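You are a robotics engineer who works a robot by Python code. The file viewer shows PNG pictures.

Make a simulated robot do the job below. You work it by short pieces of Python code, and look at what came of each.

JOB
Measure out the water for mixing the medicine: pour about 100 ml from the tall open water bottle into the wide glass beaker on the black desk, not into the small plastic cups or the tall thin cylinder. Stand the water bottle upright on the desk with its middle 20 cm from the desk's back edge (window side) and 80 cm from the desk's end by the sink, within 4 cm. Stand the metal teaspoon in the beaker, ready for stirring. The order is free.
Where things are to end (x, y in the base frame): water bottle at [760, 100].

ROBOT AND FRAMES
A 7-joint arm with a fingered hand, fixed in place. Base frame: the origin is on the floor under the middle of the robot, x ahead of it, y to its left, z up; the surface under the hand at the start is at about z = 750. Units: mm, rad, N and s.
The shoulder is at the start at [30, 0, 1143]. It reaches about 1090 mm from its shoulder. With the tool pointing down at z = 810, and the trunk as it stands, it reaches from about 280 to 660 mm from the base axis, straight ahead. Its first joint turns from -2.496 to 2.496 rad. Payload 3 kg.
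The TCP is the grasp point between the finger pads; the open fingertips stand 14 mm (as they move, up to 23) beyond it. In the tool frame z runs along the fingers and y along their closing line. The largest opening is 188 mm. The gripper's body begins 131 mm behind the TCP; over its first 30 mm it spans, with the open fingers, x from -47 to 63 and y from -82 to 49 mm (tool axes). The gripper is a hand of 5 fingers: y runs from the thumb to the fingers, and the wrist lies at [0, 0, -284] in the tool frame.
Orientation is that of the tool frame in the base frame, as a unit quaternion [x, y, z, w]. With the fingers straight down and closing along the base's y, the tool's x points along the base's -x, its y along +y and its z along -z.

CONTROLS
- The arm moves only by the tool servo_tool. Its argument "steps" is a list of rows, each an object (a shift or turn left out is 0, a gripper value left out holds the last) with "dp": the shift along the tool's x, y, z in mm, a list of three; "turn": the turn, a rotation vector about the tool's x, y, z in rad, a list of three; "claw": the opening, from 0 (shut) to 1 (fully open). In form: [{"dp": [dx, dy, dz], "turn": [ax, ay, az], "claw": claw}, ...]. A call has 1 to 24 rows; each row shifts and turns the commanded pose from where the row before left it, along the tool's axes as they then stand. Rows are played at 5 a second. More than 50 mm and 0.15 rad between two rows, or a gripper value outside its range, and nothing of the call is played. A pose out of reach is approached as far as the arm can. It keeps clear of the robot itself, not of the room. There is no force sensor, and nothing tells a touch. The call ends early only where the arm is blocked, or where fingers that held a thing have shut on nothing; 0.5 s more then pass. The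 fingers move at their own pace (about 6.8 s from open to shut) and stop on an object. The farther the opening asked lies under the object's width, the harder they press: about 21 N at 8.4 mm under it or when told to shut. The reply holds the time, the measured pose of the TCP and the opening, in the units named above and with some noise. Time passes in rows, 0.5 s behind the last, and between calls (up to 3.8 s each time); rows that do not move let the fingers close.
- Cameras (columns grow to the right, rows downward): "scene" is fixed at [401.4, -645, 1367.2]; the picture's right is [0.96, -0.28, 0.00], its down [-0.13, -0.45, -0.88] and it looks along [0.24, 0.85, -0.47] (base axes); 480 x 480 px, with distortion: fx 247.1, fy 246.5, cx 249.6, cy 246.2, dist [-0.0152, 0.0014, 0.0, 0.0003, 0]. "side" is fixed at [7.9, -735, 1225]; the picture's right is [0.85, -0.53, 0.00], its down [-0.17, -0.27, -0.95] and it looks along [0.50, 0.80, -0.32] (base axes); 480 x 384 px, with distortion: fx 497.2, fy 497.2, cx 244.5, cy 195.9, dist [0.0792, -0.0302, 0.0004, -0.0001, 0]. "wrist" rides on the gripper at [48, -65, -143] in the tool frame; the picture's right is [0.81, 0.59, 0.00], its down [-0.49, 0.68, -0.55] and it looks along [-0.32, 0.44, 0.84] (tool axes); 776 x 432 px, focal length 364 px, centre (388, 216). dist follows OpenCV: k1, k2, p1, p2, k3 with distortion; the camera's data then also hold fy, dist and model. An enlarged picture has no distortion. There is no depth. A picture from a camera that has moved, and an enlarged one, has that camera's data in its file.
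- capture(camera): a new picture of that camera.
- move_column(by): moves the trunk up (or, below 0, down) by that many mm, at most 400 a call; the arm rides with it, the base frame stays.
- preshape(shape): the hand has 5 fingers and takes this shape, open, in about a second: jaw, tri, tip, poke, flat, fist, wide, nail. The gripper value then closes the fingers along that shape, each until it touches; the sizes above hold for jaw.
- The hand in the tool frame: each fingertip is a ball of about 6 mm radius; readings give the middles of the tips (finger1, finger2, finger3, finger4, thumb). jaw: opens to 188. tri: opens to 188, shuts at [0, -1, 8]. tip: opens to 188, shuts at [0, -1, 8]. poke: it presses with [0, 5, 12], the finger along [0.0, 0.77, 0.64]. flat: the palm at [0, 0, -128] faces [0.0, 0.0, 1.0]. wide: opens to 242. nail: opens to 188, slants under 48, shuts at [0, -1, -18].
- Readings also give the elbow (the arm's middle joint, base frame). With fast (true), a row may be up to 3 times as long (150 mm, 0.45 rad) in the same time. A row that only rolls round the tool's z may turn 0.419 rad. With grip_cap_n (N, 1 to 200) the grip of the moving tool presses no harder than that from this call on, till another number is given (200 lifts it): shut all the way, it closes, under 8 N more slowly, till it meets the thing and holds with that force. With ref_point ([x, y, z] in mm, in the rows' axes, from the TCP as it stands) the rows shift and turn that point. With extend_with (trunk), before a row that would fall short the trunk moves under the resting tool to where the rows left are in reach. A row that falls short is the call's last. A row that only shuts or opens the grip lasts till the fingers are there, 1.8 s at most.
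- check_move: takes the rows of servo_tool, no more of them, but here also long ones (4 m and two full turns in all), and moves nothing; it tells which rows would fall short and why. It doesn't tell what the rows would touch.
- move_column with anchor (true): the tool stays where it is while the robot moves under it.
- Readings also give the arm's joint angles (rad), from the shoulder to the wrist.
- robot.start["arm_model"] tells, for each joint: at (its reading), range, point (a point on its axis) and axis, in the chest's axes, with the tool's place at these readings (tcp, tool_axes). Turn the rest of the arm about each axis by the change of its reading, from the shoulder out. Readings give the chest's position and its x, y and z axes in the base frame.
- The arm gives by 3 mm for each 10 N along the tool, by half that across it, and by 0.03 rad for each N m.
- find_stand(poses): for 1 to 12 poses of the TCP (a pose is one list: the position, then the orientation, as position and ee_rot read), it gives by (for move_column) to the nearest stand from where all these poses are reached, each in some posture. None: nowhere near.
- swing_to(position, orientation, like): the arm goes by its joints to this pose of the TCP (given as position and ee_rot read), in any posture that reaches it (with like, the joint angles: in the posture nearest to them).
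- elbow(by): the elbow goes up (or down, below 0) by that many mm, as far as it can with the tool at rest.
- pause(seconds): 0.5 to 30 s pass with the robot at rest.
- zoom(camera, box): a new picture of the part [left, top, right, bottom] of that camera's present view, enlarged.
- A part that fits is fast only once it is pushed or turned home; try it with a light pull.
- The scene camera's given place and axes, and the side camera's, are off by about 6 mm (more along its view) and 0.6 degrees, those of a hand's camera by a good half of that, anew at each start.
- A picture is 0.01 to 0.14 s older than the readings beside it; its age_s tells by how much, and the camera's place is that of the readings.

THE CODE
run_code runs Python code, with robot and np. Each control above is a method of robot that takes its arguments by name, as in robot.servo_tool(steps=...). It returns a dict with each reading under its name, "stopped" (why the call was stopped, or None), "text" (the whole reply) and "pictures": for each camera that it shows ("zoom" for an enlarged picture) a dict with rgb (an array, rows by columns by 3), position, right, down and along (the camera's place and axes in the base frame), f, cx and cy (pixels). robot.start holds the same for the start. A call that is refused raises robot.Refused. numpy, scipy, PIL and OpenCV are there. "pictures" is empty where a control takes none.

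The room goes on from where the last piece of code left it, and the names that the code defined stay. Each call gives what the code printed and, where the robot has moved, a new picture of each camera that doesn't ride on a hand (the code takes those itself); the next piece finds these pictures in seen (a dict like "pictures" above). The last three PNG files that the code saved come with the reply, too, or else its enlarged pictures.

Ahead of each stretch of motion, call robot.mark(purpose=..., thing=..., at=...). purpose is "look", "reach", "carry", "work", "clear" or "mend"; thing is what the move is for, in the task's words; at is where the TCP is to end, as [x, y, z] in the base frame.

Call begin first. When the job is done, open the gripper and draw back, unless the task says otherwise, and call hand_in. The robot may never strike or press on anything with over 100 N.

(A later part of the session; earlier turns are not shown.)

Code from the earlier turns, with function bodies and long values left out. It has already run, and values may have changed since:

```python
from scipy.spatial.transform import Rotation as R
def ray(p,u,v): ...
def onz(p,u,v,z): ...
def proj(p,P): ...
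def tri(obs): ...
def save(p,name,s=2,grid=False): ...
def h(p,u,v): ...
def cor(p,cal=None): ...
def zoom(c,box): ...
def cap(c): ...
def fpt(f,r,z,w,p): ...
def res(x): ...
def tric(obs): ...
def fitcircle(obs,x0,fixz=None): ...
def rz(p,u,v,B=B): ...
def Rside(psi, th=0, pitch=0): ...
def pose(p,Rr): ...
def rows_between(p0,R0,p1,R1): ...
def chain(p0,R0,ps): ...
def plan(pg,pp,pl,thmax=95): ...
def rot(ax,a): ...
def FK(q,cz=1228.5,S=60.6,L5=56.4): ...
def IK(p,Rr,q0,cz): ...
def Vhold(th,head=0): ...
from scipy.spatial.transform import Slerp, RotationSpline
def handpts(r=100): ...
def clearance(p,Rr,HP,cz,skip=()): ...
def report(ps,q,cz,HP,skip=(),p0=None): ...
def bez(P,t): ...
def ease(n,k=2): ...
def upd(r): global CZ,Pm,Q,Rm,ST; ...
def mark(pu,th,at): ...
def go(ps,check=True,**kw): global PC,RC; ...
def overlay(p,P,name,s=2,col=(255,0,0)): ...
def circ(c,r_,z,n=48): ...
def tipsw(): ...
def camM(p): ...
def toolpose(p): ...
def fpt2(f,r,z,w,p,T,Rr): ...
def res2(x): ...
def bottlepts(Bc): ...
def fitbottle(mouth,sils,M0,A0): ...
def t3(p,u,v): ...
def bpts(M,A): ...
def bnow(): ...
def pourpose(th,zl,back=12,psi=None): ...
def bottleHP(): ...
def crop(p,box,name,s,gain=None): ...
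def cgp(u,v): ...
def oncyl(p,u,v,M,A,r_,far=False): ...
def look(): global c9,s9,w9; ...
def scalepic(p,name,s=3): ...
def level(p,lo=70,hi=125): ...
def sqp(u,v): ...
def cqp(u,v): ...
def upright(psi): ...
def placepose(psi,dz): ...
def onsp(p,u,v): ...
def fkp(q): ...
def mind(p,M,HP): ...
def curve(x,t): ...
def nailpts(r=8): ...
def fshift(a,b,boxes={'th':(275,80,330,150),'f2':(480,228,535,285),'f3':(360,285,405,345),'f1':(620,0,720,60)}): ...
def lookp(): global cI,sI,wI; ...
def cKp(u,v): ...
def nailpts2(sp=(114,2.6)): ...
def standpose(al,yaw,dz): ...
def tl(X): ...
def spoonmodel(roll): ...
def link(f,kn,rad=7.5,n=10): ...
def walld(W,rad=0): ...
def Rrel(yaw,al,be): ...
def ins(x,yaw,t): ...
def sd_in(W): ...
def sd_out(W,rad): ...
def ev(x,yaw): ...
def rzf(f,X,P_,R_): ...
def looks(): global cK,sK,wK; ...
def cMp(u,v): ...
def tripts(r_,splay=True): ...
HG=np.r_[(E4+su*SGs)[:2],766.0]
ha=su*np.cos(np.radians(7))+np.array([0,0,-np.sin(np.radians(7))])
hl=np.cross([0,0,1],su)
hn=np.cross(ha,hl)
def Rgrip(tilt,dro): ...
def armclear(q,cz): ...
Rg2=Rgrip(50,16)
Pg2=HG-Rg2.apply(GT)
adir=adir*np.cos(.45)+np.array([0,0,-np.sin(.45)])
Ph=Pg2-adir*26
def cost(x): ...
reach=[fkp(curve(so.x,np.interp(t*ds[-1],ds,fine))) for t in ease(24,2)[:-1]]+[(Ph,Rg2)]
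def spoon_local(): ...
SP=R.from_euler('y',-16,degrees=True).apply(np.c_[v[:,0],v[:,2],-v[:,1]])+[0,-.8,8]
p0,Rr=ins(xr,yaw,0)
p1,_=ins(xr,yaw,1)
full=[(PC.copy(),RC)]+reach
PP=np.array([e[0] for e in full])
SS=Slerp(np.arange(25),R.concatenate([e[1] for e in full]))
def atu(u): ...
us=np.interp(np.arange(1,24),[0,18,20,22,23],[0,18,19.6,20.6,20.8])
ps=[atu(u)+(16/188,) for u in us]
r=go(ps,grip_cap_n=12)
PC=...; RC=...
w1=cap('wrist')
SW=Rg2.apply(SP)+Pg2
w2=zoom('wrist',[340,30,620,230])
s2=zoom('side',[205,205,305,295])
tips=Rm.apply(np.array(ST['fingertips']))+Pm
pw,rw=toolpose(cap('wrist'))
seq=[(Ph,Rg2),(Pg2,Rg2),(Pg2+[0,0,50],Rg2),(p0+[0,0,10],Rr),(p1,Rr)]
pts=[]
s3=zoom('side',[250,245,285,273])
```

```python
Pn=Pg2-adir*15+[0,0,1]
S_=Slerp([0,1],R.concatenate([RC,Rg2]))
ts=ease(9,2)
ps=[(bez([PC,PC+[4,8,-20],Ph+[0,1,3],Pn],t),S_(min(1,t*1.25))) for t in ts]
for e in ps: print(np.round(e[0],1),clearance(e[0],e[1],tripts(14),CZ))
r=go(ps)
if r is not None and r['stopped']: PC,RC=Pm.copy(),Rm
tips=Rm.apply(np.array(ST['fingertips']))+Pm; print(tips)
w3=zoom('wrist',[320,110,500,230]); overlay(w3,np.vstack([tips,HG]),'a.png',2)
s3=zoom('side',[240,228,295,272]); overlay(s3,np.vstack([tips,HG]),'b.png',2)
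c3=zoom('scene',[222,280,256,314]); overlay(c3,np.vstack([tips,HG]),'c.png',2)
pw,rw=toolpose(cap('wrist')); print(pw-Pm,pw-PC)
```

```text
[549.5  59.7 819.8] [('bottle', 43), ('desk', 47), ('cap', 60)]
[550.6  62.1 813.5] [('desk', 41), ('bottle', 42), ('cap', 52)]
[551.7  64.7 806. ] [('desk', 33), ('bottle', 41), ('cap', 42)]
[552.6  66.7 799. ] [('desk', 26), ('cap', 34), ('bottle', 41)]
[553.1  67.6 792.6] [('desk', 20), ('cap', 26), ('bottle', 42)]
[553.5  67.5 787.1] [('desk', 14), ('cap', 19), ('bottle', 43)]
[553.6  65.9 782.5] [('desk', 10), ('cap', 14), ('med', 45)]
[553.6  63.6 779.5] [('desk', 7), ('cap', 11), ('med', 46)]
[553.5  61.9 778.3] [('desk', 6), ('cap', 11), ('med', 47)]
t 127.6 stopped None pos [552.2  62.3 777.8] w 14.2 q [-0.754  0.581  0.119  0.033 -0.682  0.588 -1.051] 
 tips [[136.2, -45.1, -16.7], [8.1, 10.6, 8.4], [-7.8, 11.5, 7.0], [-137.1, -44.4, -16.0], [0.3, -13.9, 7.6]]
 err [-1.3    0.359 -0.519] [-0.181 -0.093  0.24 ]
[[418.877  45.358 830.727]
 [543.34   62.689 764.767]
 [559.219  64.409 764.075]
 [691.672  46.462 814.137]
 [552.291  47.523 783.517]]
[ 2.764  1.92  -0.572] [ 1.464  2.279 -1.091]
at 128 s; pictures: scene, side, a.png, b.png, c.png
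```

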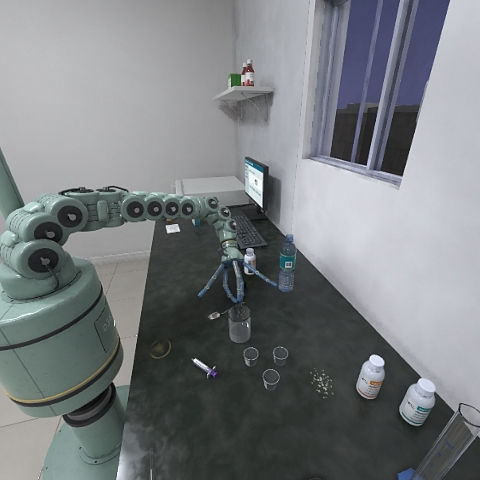

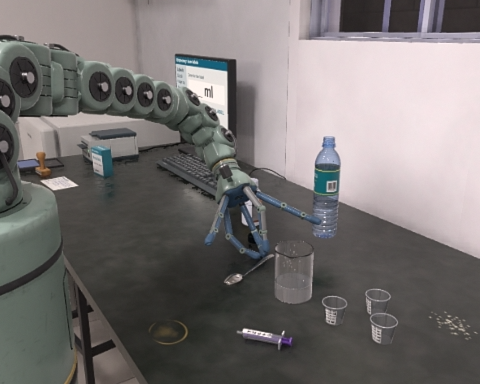

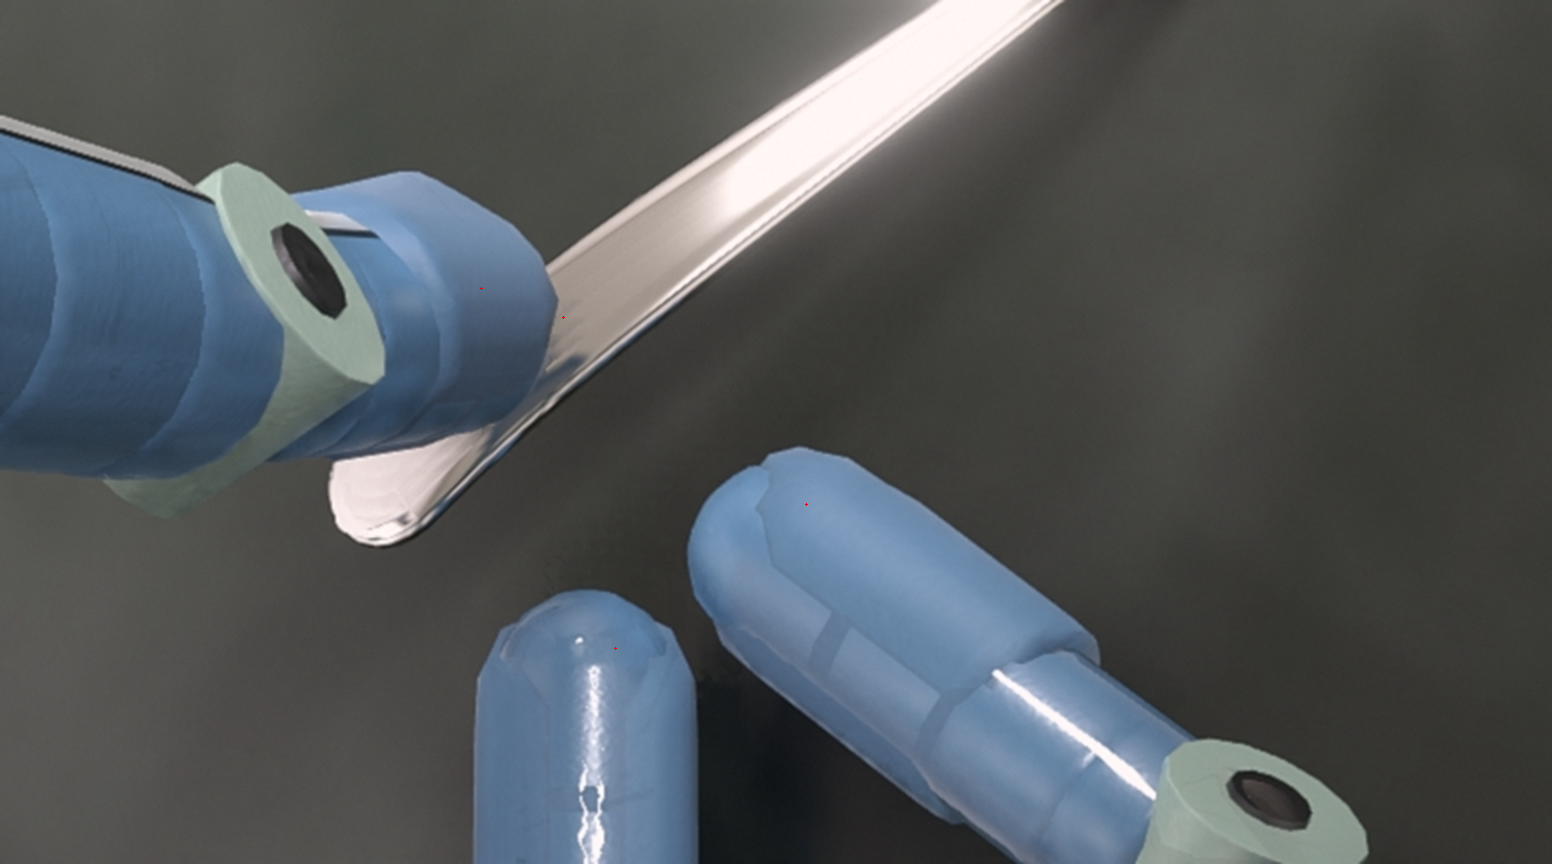

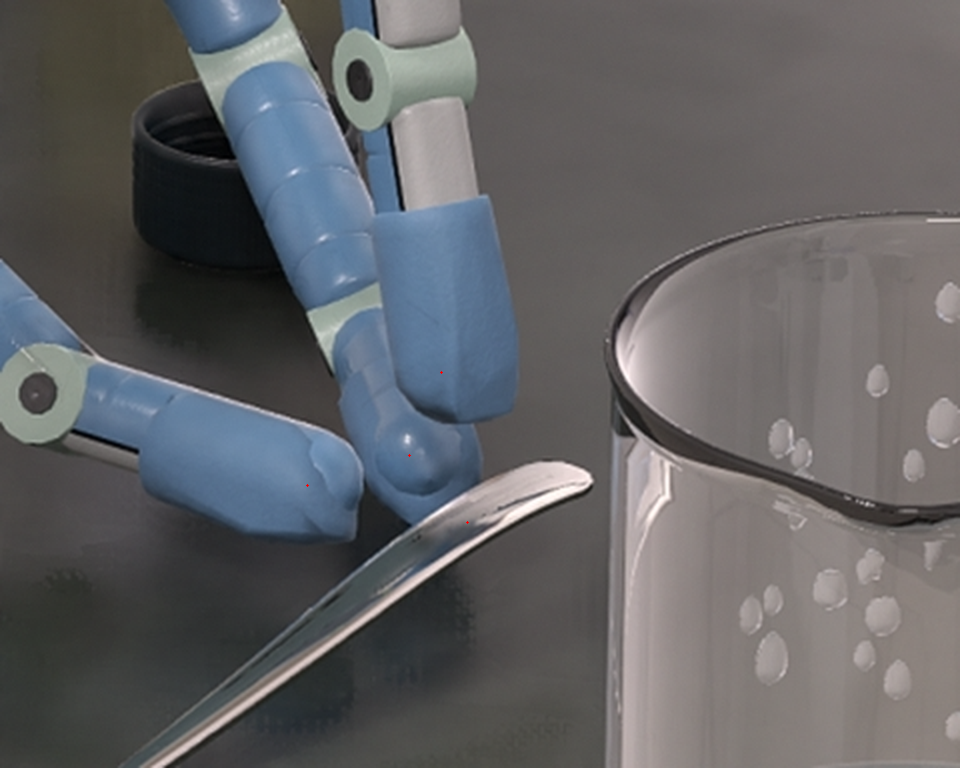

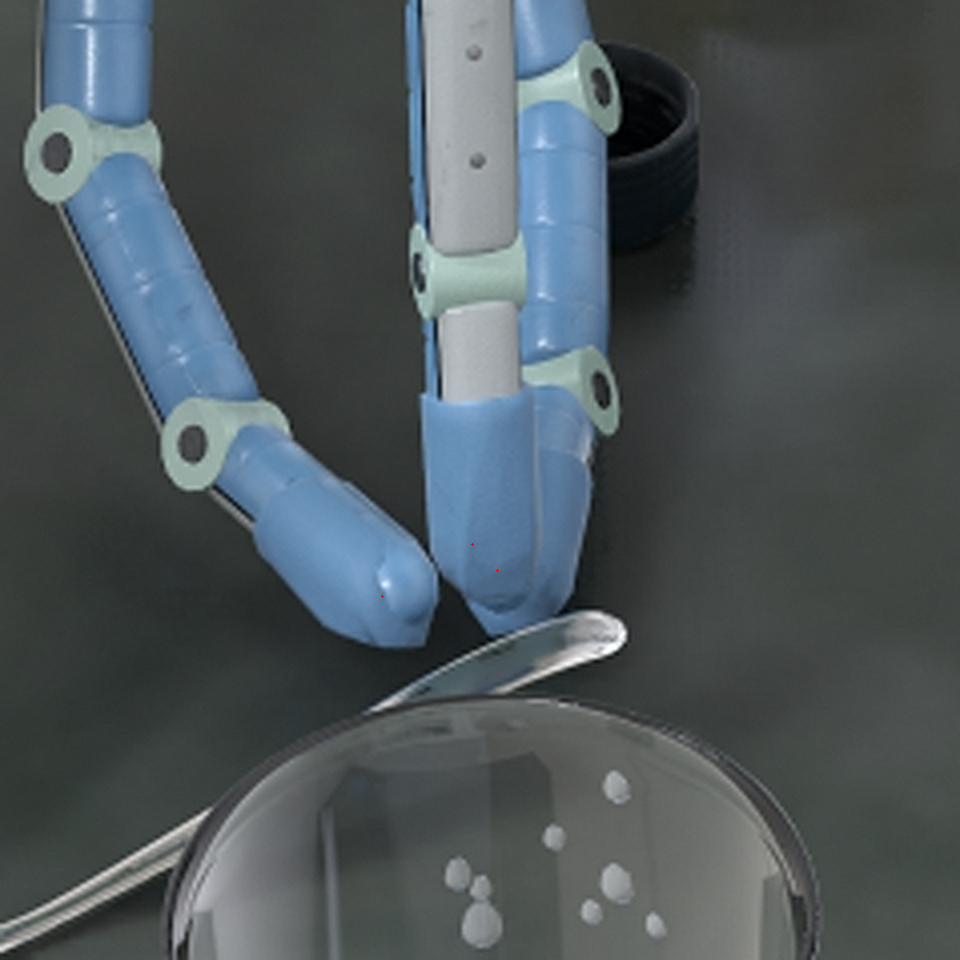

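```python
print('f2 nail corner',tric([h(s3,355,539),h(c3,425,646)]))
print('f2 ball',tric([h(s3,321,470),h(c3,401,580),h(w3,772,548)]))
print('f3 ball',tric([h(s3,418,452),h(w3,586,672)]))
print('thumb nail',tric([h(s3,485,418),h(c3,500,610)]))
print('handle end',tric([h(s3,585,472),h(c3,625,628),h(w3,352,538)]))
print('f2 joint',tric([h(s3,38,393),h(c3,192,445),h(w3,1268,796)]))
P_=np.array([toolpose(cap('wrist'))[0] for _ in range(6)]); print(P_.mean(0)-PC,P_.std(0))
```

```text
f2 nail corner (array([548.261,  59.716, 757.659]), [0.0, 0.0])
f2 ball (array([546.385,  64.426, 765.395]), [0.0, 0.1, 0.1])
f3 ball (array([561.391,  65.012, 763.972]), [0.4, 0.4])
thumb nail (array([553.362,  39.007, 780.148]), [0.7, 0.7])
handle end (array([572.914,  47.461, 765.226]), [0.5, 0.6, 0.3])
f2 joint (array([525.196,  95.086, 768.686]), [0.2, 0.5, 0.7])
[ 1.464  2.279 -1.091] [0. 0. 0.]
at 128 s; pictures: none, as the robot has not moved
```

```python
def edge3(wp,wpts,sp,poly):
    poly=np.array(poly,float); o=np.argsort(poly[:,0]); poly=poly[o]; out=[]
    for u,v in wpts:
        zs=np.arange(752,775,.1); P=np.array([onz(cor(wp),u/2,v/2,z) for z in zs]); uv=proj(cor(sp),P)*2
        d=np.abs(uv[:,1]-np.interp(uv[:,0],poly[:,0],poly[:,1])); out.append(P[d.argmin()])
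    return np.array(out)
NE=edge3(w3,[(430,527),(470,487),(520,437),(570,393),(620,351),(680,303),(750,247),(850,168)],s3,[(570,464),(540,461),(520,465),(500,473),(480,485),(450,502),(420,522),(390,543),(350,573),(300,615),(250,660)])
FE=edge3(w3,[(332,465),(550,265),(600,226),(700,153),(800,90)],s3,[(590,490),(560,500),(530,515),(500,532),(470,550),(440,571),(400,598),(350,634),(300,668)])
print(NE);print(FE)
B2=np.array([546.4,64.4,765.4]); B3=np.array([561.4,65.0,764.2]); Bm=(B2+B3)/2
for d in ([0,-13.5,-6.3],[2,-15,-6.3],[3,-16,-6.3],[3,-17,-6.5]):
    d=np.array(d); T=Bm+d-Rg2.apply([0,11.3,8])
    ne=Rg2.inv().apply(NE-T); fe=Rg2.inv().apply(FE-T)
    print(d)
    for x in (-8,-4,0,4,8):
        a=np.array([np.interp(x,ne[:,0],ne[:,k]) for k in (1,2)]); b=np.array([np.interp(x,fe[:,0],fe[:,k]) for k in (1,2)])
        print('  x',x,'near',a.round(1),'far',b.round(1),'mid',((a+b)/2).round(1),'near-ball',round(np.linalg.norm(a-[11.3,8]),1))
```

```text
[[567.1    50.738 766.5  ]
 [563.245  49.87  766.8  ]
 [558.646  48.486 766.6  ]
 [554.274  47.447 766.3  ]
 [550.054  46.376 765.7  ]
 [545.089  45.205 764.9  ]
 [539.352  43.689 763.7  ]
 [531.197  41.482 761.8  ]]
[[572.427  41.859 765.3  ]
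 [552.041  37.607 765.4  ]
 [547.824  36.736 764.8  ]
 [539.644  35.085 763.2  ]
 [531.843  33.798 761.1  ]]
[  0.  -13.5  -6.3]
  x -8 near [3.6 3.5] far [-1.7 12. ] mid [1.  7.8] near-ball 8.9
  x -4 near [3.2 4.7] far [-2.1 12.7] mid [0.5 8.7] near-ball 8.8
  x 0 near [2.9 5.8] far [-2.5 13.5] mid [0.2 9.6] near-ball 8.7
  x 4 near [2.9 7.1] far [-2.6 14.5] mid [ 0.1 10.8] near-ball 8.5
  x 8 near [2.9 8.4] far [-2.5 15.7] mid [ 0.2 12. ] near-ball 8.4
[  2.  -15.   -6.3]
  x -8 near [5. 2.] far [-0.5 10.5] mid [2.2 6.3] near-ball 8.7
  x -4 near [4.4 3.1] far [-0.8 11.3] mid [1.8 7.2] near-ball 8.5
  x 0 near [4.1 4.2] far [-1.2 12.1] mid [1.4 8.1] near-ball 8.1
  x 4 near [4.  5.4] far [-1.6 12.8] mid [1.2 9.1] near-ball 7.8
  x 8 near [4.  6.7] far [-1.5 14. ] mid [ 1.2 10.3] near-ball 7.5
[  3.  -16.   -6.3]
  x -8 near [5.8 1.2] far [0.3 9.6] mid [3.1 5.4] near-ball 8.8
  x -4 near [5.2 2. ] far [-0.  10.4] mid [2.6 6.2] near-ball 8.5
  x 0 near [4.9 3.2] far [-0.4 11.2] mid [2.2 7.2] near-ball 8.0
  x 4 near [4.7 4.3] far [-0.8 11.9] mid [1.9 8.1] near-ball 7.6
  x 8 near [4.6 5.6] far [-0.9 13. ] mid [1.9 9.3] near-ball 7.1
[  3.  -17.   -6.5]
  x -8 near [6.3 0.3] far [0.8 8.7] mid [3.6 4.5] near-ball 9.2
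  x -4 near [5.7 1.2] far [0.5 9.5] mid [3.1 5.3] near-ball 8.8
  x 0 near [5.3 2.3] far [ 0.1 10.3] mid [2.7 6.3] near-ball 8.2
  x 4 near [5.2 3.4] far [-0.3 11. ] mid [2.4 7.2] near-ball 7.7
  x 8 near [5.1 4.7] far [-0.4 12.1] mid [2.4 8.4] near-ball 7.0
at 128 s; pictures: none, as the robot has not moved
```

```python
d=np.array([2.5,-15.8,-6.2]); P0_=PC.copy()
ps=[(P0_+d*np.array([t,t,min(1,t*1.25)]),Rg2) for t in (0.2,0.48,0.74,0.92,1)]
r=go(ps)
if r is not None and r['stopped']: PC,RC=Pm.copy(),Rm
w4=zoom('wrist',[320,110,500,230]); overlay(w4,np.vstack([NE,FE]),'a.png',2)
s4=zoom('side',[240,228,295,272]); overlay(s4,np.vstack([NE,FE,B2+d,B3+d]),'b.png',2)
c4=zoom('scene',[222,280,256,314]); overlay(c4,np.vstack([NE,FE,B2+d,B3+d]),'c.png',2)
pw,rw=toolpose(cap('wrist')); print(pw-Pm,pw-PC)
```

```text
t 129.0 stopped None pos [556.   48.9 773.7] w 14.2 q [-0.749  0.576  0.131  0.051 -0.691  0.569 -1.044] 
 tips [[136.2, -45.1, -16.7], [8.1, 10.6, 8.4], [-7.8, 11.5, 7.0], [-137.1, -44.4, -16.0], [0.3, -13.9, 7.6]]
 err [-0.     2.759  1.581] [-0.332  0.061  0.3  ]
[-1.054 -1.386 -2.348] [-1.054  1.373 -0.767]
at 129 s; pictures: scene, side, a.png, b.png, c.png
```

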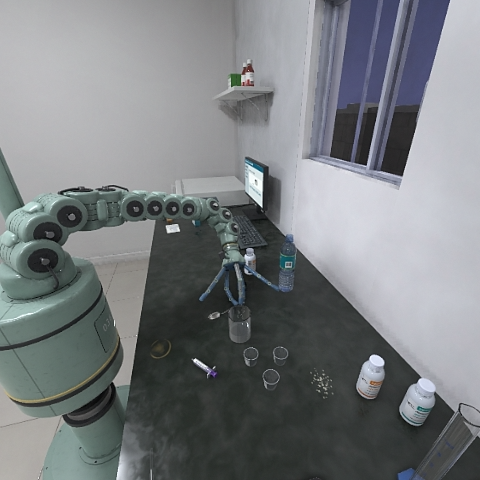

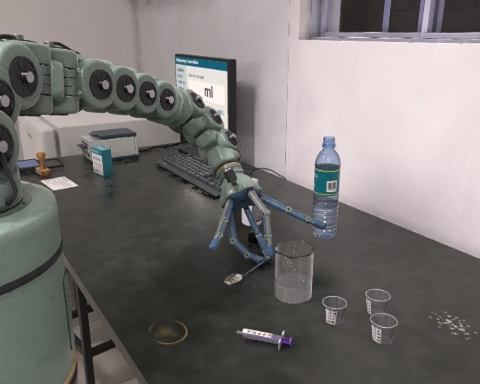

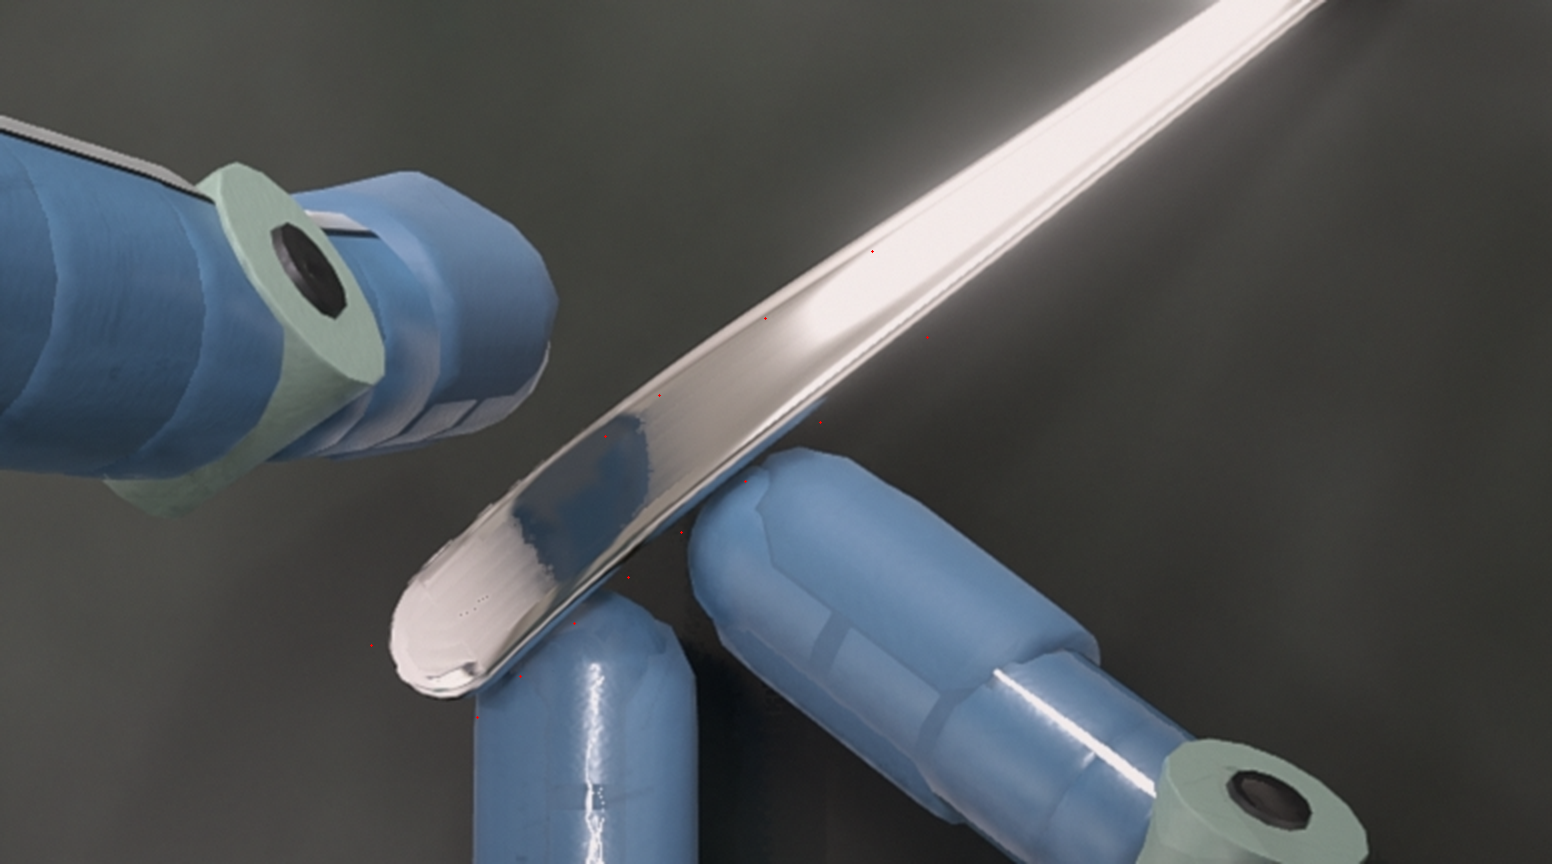

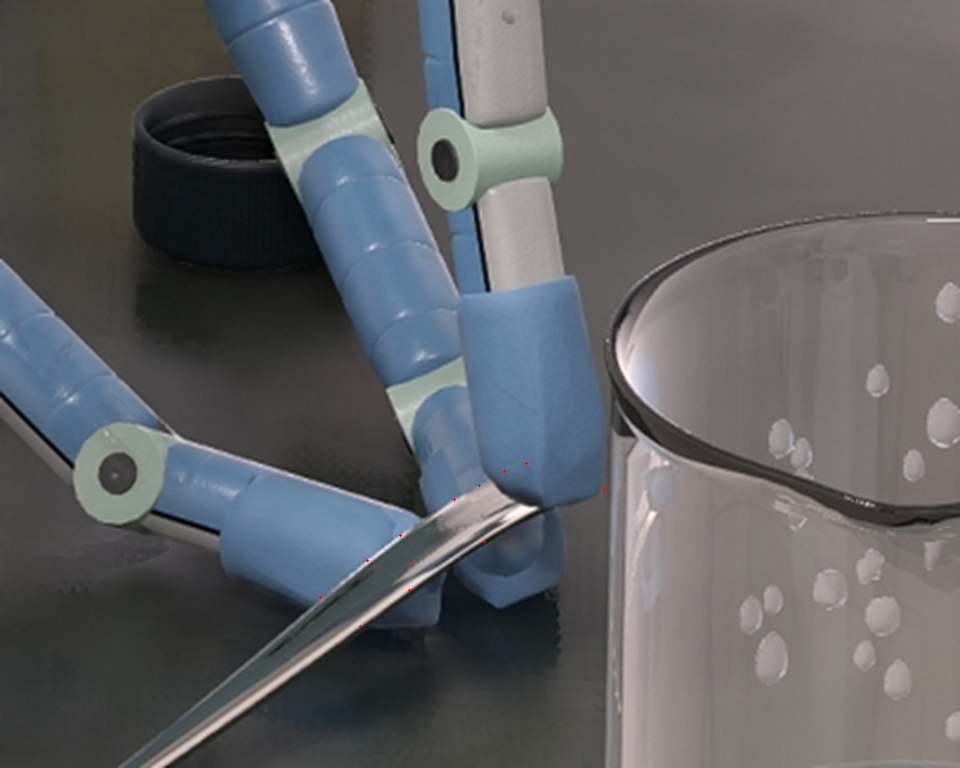

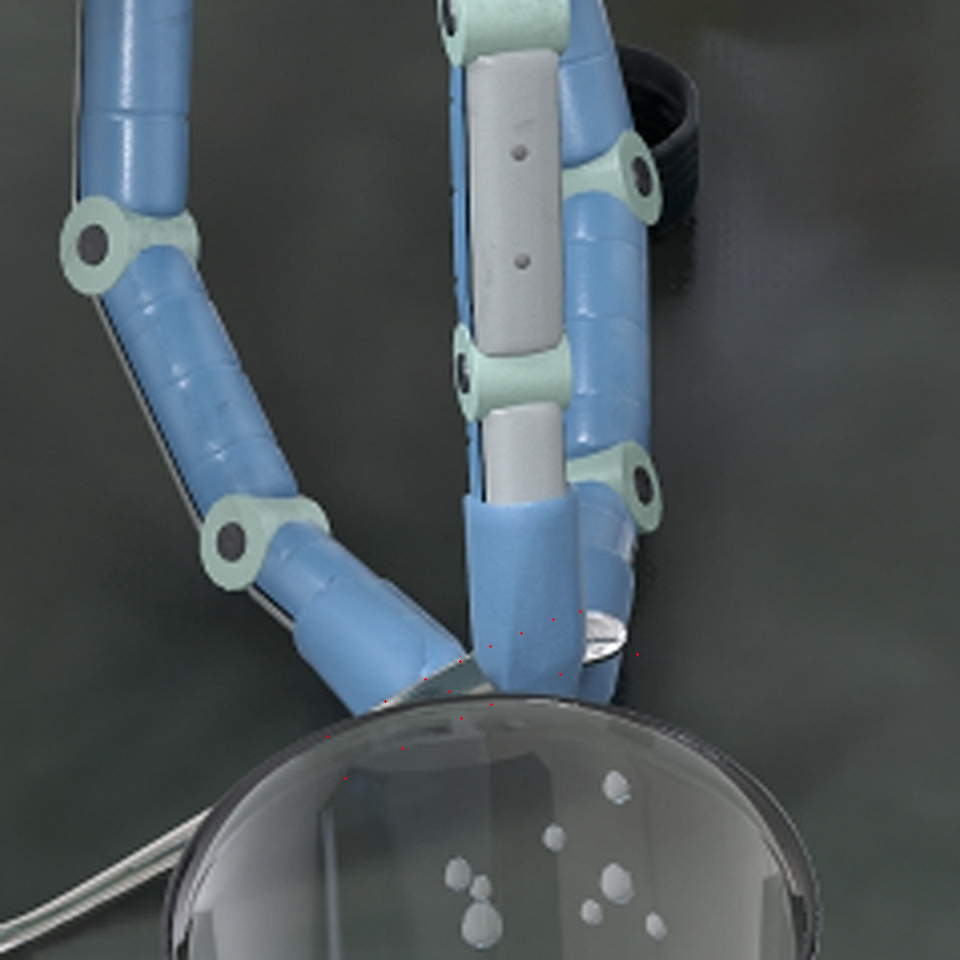

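```python
print(tric([h(s4,118,473),h(c4,230,541)])[0]-tric([h(s3,38,393),h(c3,192,445)])[0])
r=upd(robot.servo_tool(steps=[{'claw':0.0}],grip_cap_n=7)); print(r['text'][:600])
w5=zoom('wrist',[320,10,680,230]); save(w5,'a.png',2)
s5=zoom('side',[205,222,295,294]); save(s5,'b.png',2)
c5=zoom('scene',[196,270,256,330]); save(c5,'c.png',2)
```

```text
[  1.997 -15.043  -5.017]
t 130.6 stopped None pos [556.   48.8 773.7] w 0.3 q [-0.749  0.576  0.131  0.051 -0.691  0.569 -1.044] 
 tips [[119.7, -38.8, -3.2], [4.4, 6.2, 8.4], [-5.0, 6.0, 8.3], [-118.5, -38.6, -2.1], [-0.1, -1.2, 5.5]]
clock: 130.6
position: [556.0, 48.8, 773.7]
ee_rot: [-0.015, 0.906, -0.422, -0.026]
width: 0.3
shape: tri
fingertips: [[119.7, -38.8, -3.2], [4.4, 6.2, 8.4], [-5.0, 6.0, 8.3], [-118.5, -38.6, -2.1], [-0.1, -1.2, 5.5]]
joint angles: [-0.749, 0.576, 0.131, 0.051, -0.691, 0.569, -1.044]
elbow: [397.9, 245.5, 1084.2]
joints allow a turn about the tool's z of: [4.189, -2.094]
trunk travel left (down, up): [-102.0, 388.0]
chest position: [-0.8, -0.7, 1080.8]
chest axes: [[1.0, 0.0, 0.0], [0.0, 1.0, 0.0], [0.0, 0.0, 1.0]]
at 131 s; pictures: scene, side, a.png, b.png, c.png
```

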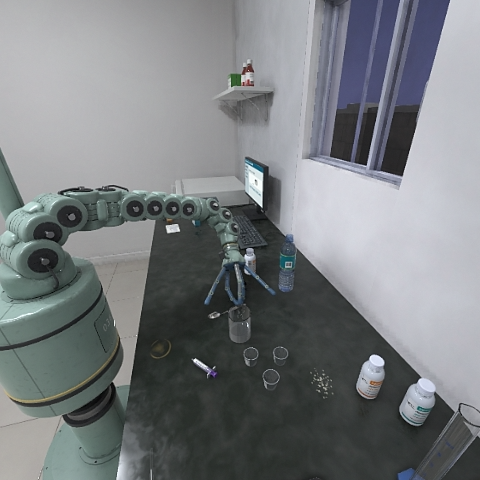

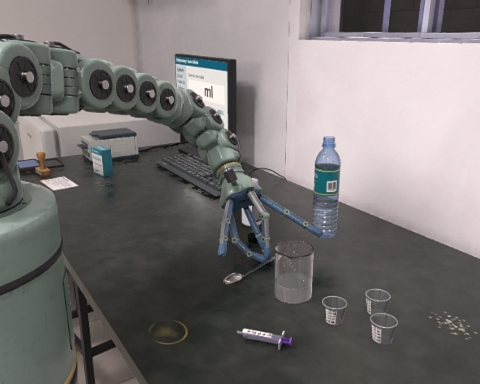

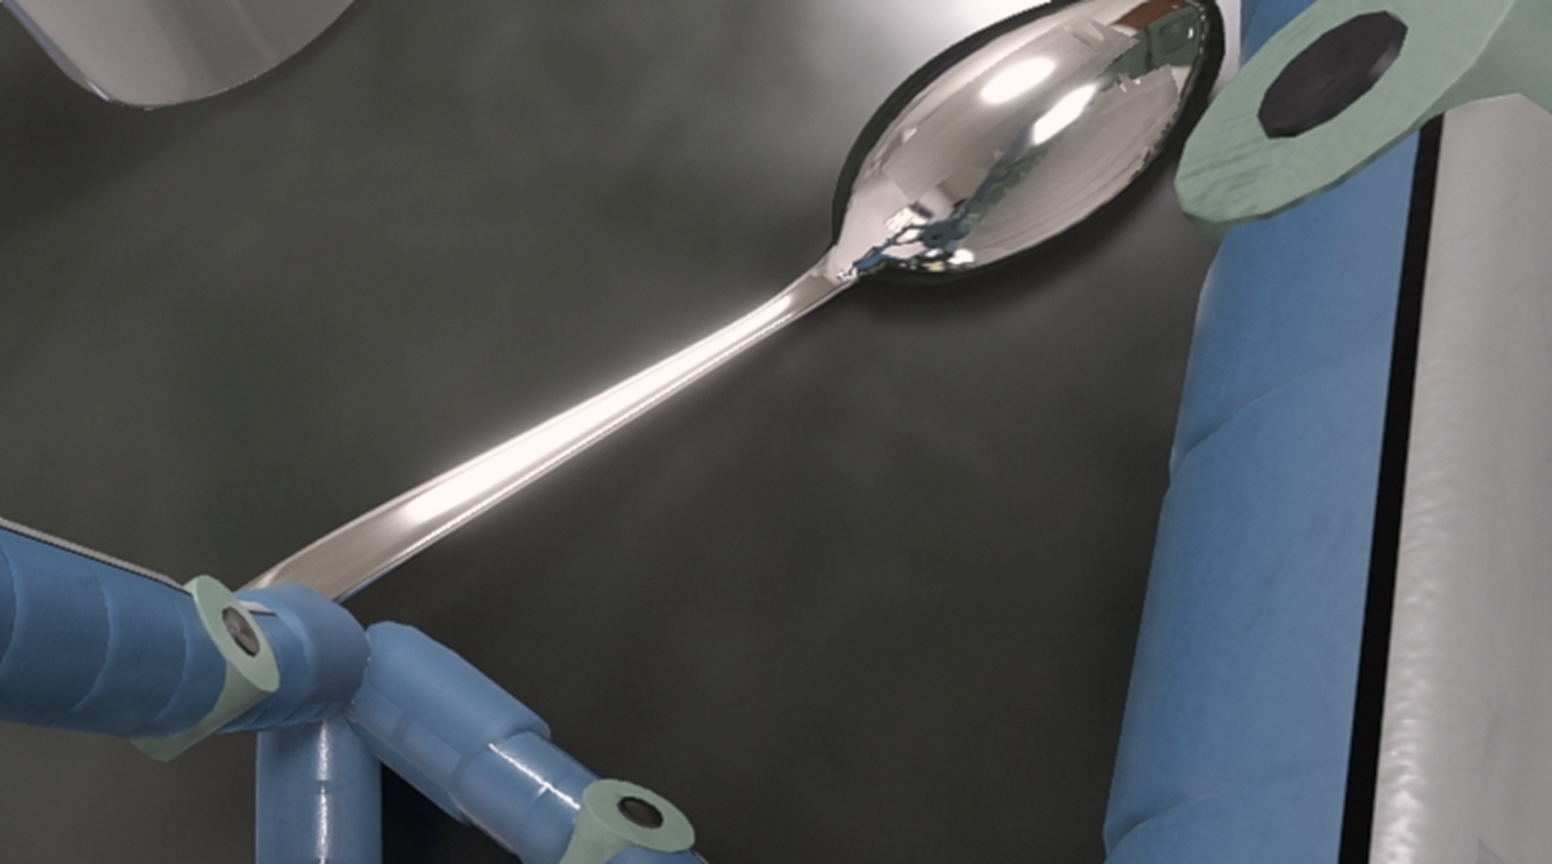

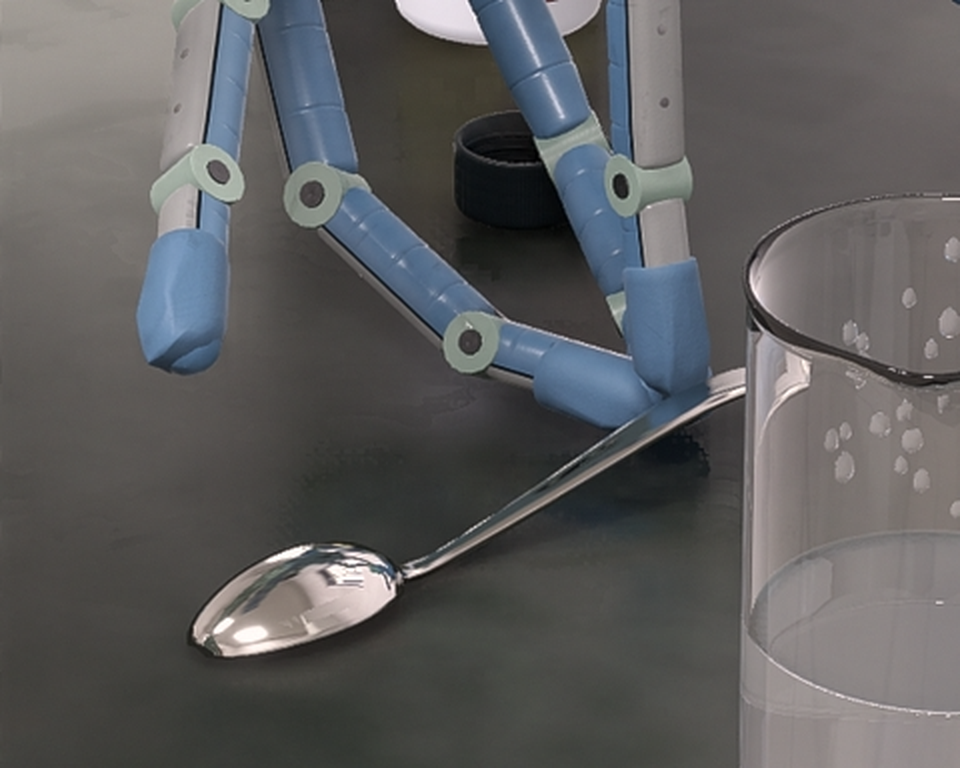

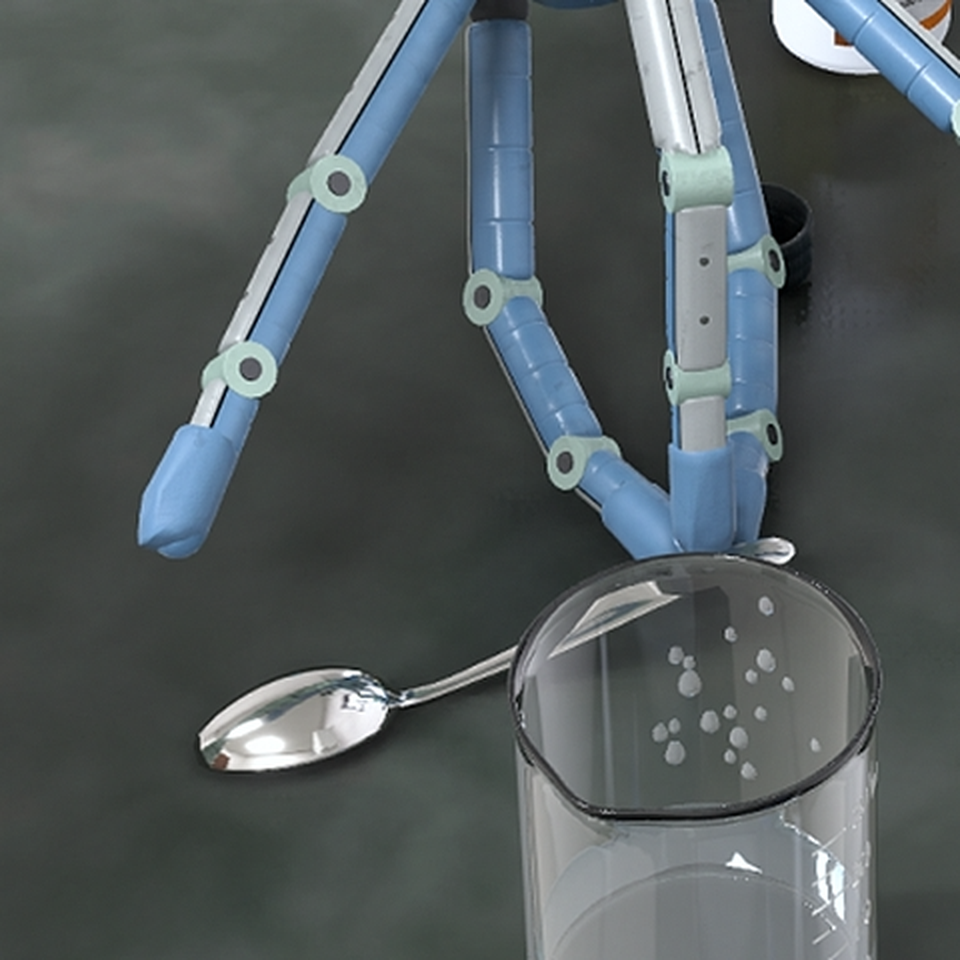

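```python
w6=zoom('wrist',[330,120,460,200]); save(w6,'a.png',2)
s6=zoom('side',[250,243,285,271]); overlay(s6,np.vstack([NE,FE]),'b.png',3)
c6=zoom('scene',[228,292,252,316]); overlay(c6,np.vstack([NE,FE]),'c.png',2)
print('neck',tric([h(w5,835,265),h(s5,402,573),h(c5,397,698)]))
print('tip',tric([h(s5,192,648),h(c5,195,755)]))
```

```text
neck (array([481.707,  24.036, 752.916]), [0.2, 0.8, 0.7])
tip (array([436.184,  21.51 , 751.005]), [0.2, 0.2])
at 131 s; pictures: a.png, b.png, c.png
```

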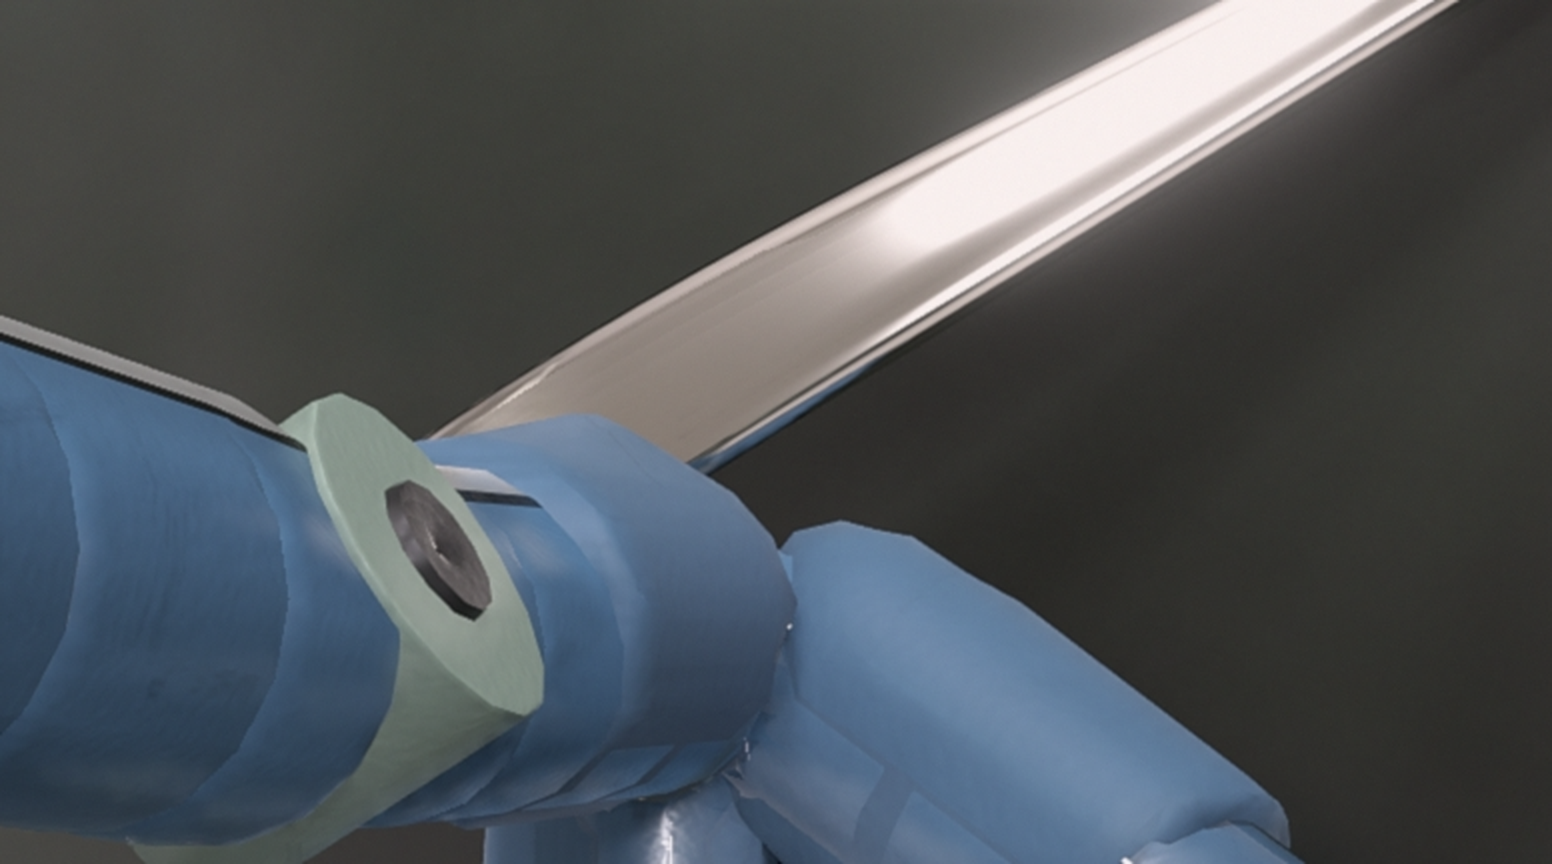

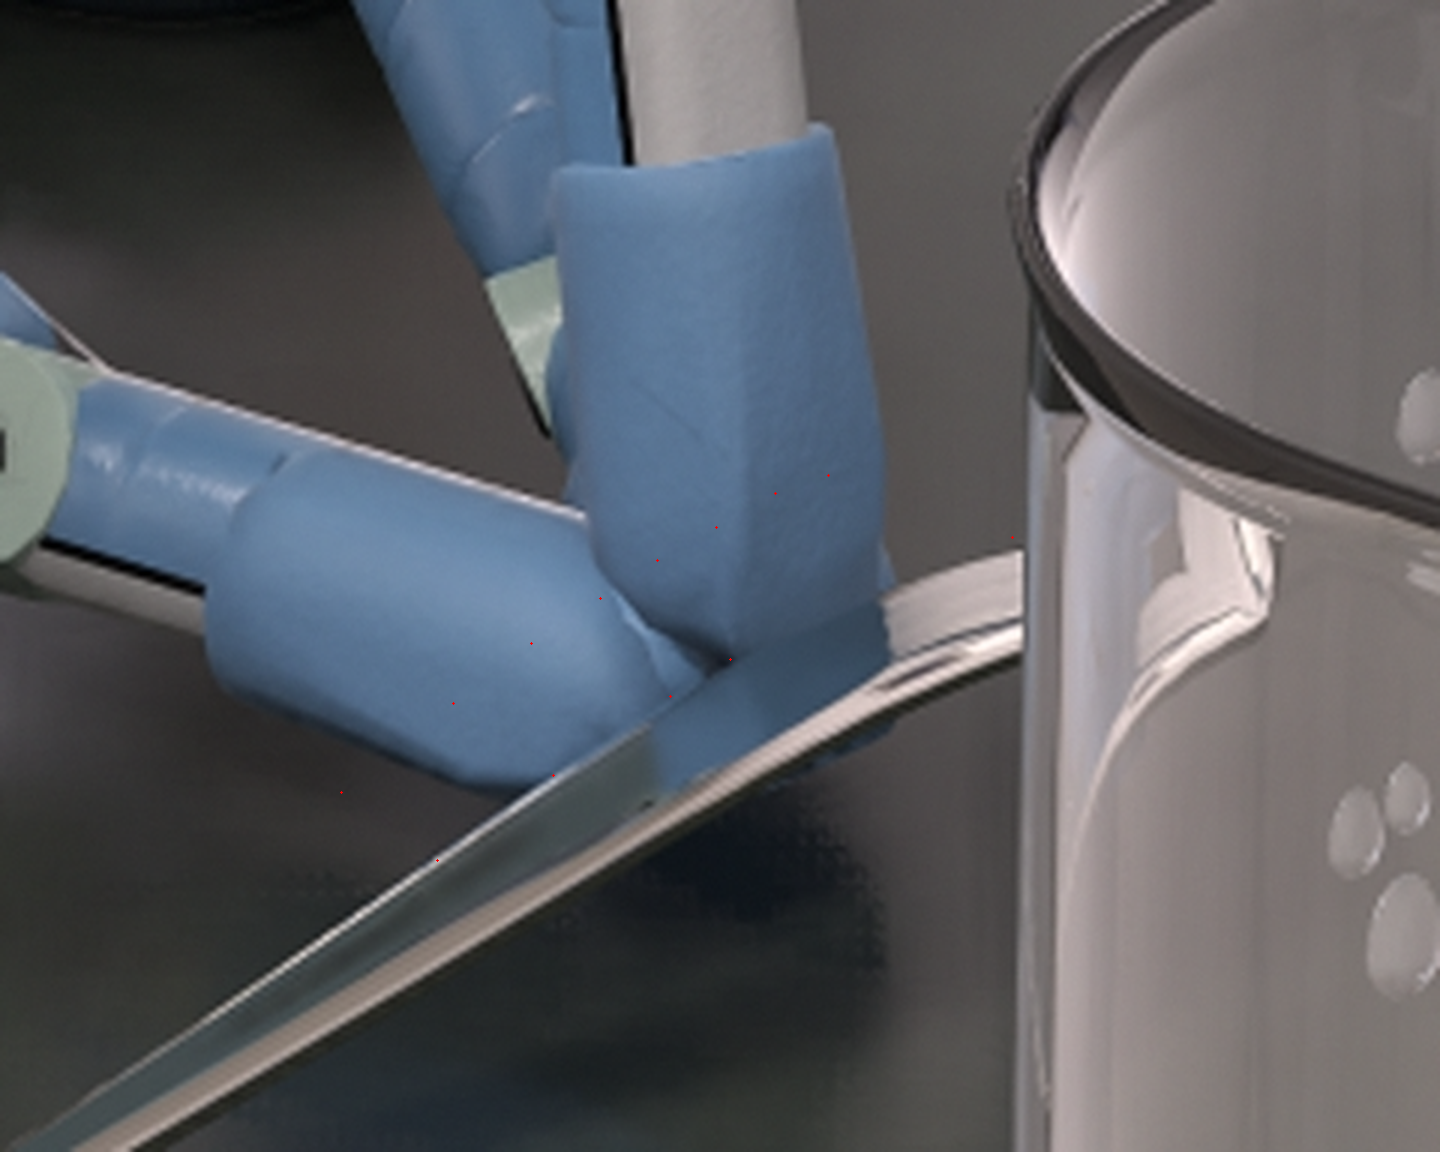

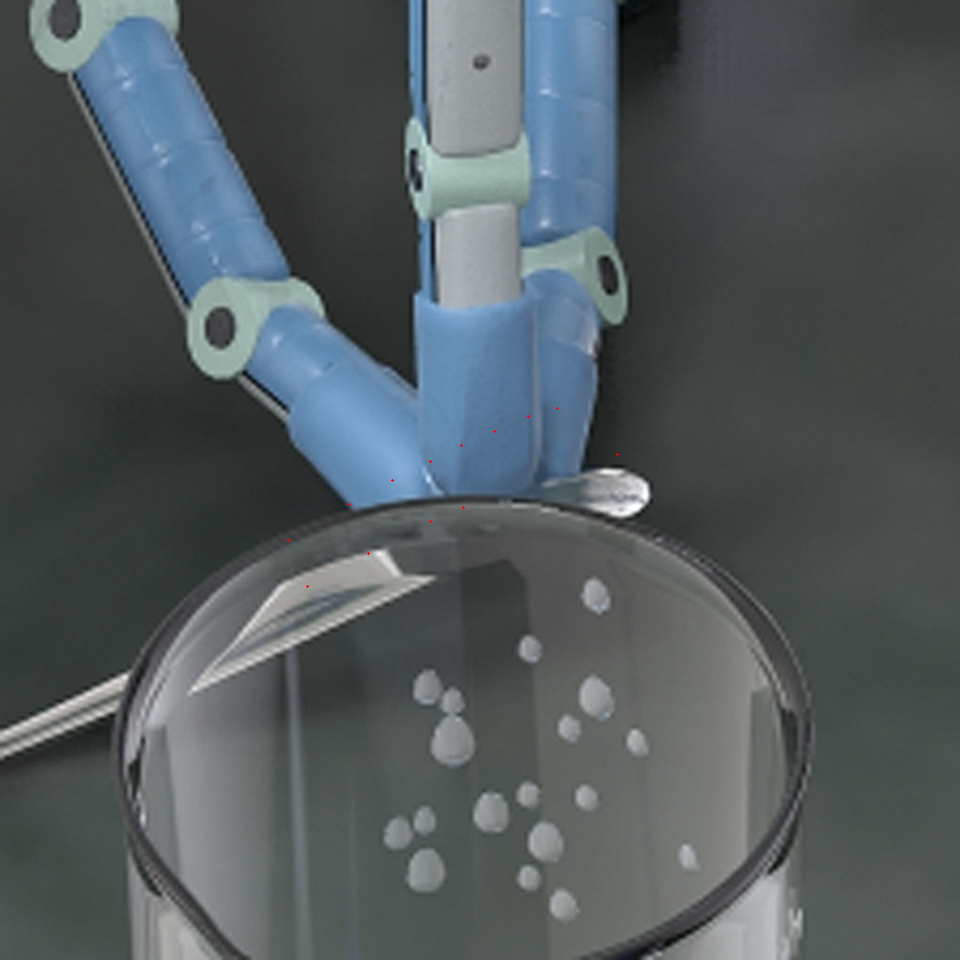

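```python
print(robot.start['arm_model'])
print('end',onz(cor(c6),648/2,493/2,766))
NE2=edge3(w6,[(710,472),(800,415),(900,355),(1000,290),(1150,192)],s6,np.array([(1020,550),(950,570),(890,593),(720,672),(650,718),(550,775),(440,856),(300,950),(150,1055)])*2/3)
FE2=edge3(w6,[(430,437),(540,365),(700,270),(900,163),(1100,60)],s6,np.array([(1020,650),(950,680),(890,712),(780,770),(650,845),(500,935),(350,1030),(200,1125)])*2/3)
print(NE2);print(FE2)
def Rap(az,th):
    a,t=np.radians(az),np.radians(th); z=np.array([np.cos(a)*np.cos(t),np.sin(a)*np.cos(t),-np.sin(t)]); x=np.array([np.sin(a),-np.cos(a),0]); return R.from_matrix(np.c_[x,np.cross(z,x),z])
print(Rap(270,40).as_matrix())
for az in (267,255,245,235,225,205,185,165):
    o=[]
    for th in (30,35,40,45,50,55):
        Rr_=Rap(az,th); p_=np.array([560,33,766])-Rr_.apply([0,0,8])
        f=robot.find_stand(poses=[list(map(float,np.r_[p_,Rr_.as_quat()]))]); o.append(f.get('by',f['text'][:40]))
    print(az,o)
```

```text
{'at': [0.53599, 0.15097, 0.17, 0.35954, -0.32236, 0.41452, -2.15321], 'range': [[-2.46091, 2.46091], [-0.41888, 0.64577], [-0.62832, 0.62832], [-0.29671, 0.64577], [-2.86234, 2.86234], [-0.68068, 0.68068], [-3.00197, 3.00197]], 'point': [[30.0, 0.0, -85.0], [53.3, -13.9, 117.8], [93.3, -49.6, 226.0], [217.3, -197.5, 338.3], [265.2, -229.1, 318.8], [367.5, -296.5, 204.2], [367.4, -296.5, 144.2]], 'axis': [[0.0, 0.0, -1.0], [1.5321, 2.5793, 0.0], [1.5463, -0.9185, -0.8748], [2.4276, 2.944, 1.1999], [0.7907, -0.521, -0.3215], [1.6505, 2.5051, -0.0001], [-0.0003, 0.0001, -1.0]], 'slides': [False, False, False, False, False, False, False], 'tcp': [367.4, -296.4, -79.6], 'tool_axes': [[-1.0, 0.0002, 0.0003], [0.0002, 1.0, 0.0001], [-0.0003, 0.0001, -1.0]]}
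end [574.04   33.274 766.   ]
[[549.379  35.466 766.   ]
 [544.957  34.832 765.   ]
 [540.094  34.327 764.   ]
 [535.159  33.561 762.9  ]
 [527.765  32.31  761.1  ]]
[[559.957  27.313 767.1  ]
 [554.212  26.754 766.4  ]
 [546.203  26.131 765.   ]
 [536.569  25.581 762.8  ]
 [527.074  25.081 760.4  ]]
[[-1.     0.    -0.   ]
 [ 0.     0.643 -0.766]
 [-0.    -0.766 -0.643]]
267 [-100.0, 0.0, 0.0, 0.0, 0.0, 0.0]
255 [None, None, None, -100.0, 0.0, 0.0]
245 [None, None, None, None, None, 0.0]
235 [None, None, None, None, None, None]
225 [None, None, None, None, None, None]
205 [None, None, None, None, None, None]
185 [None, None, None, None, None, None]
165 [None, None, None, None, None, None]
at 131 s; pictures: scene, side
```

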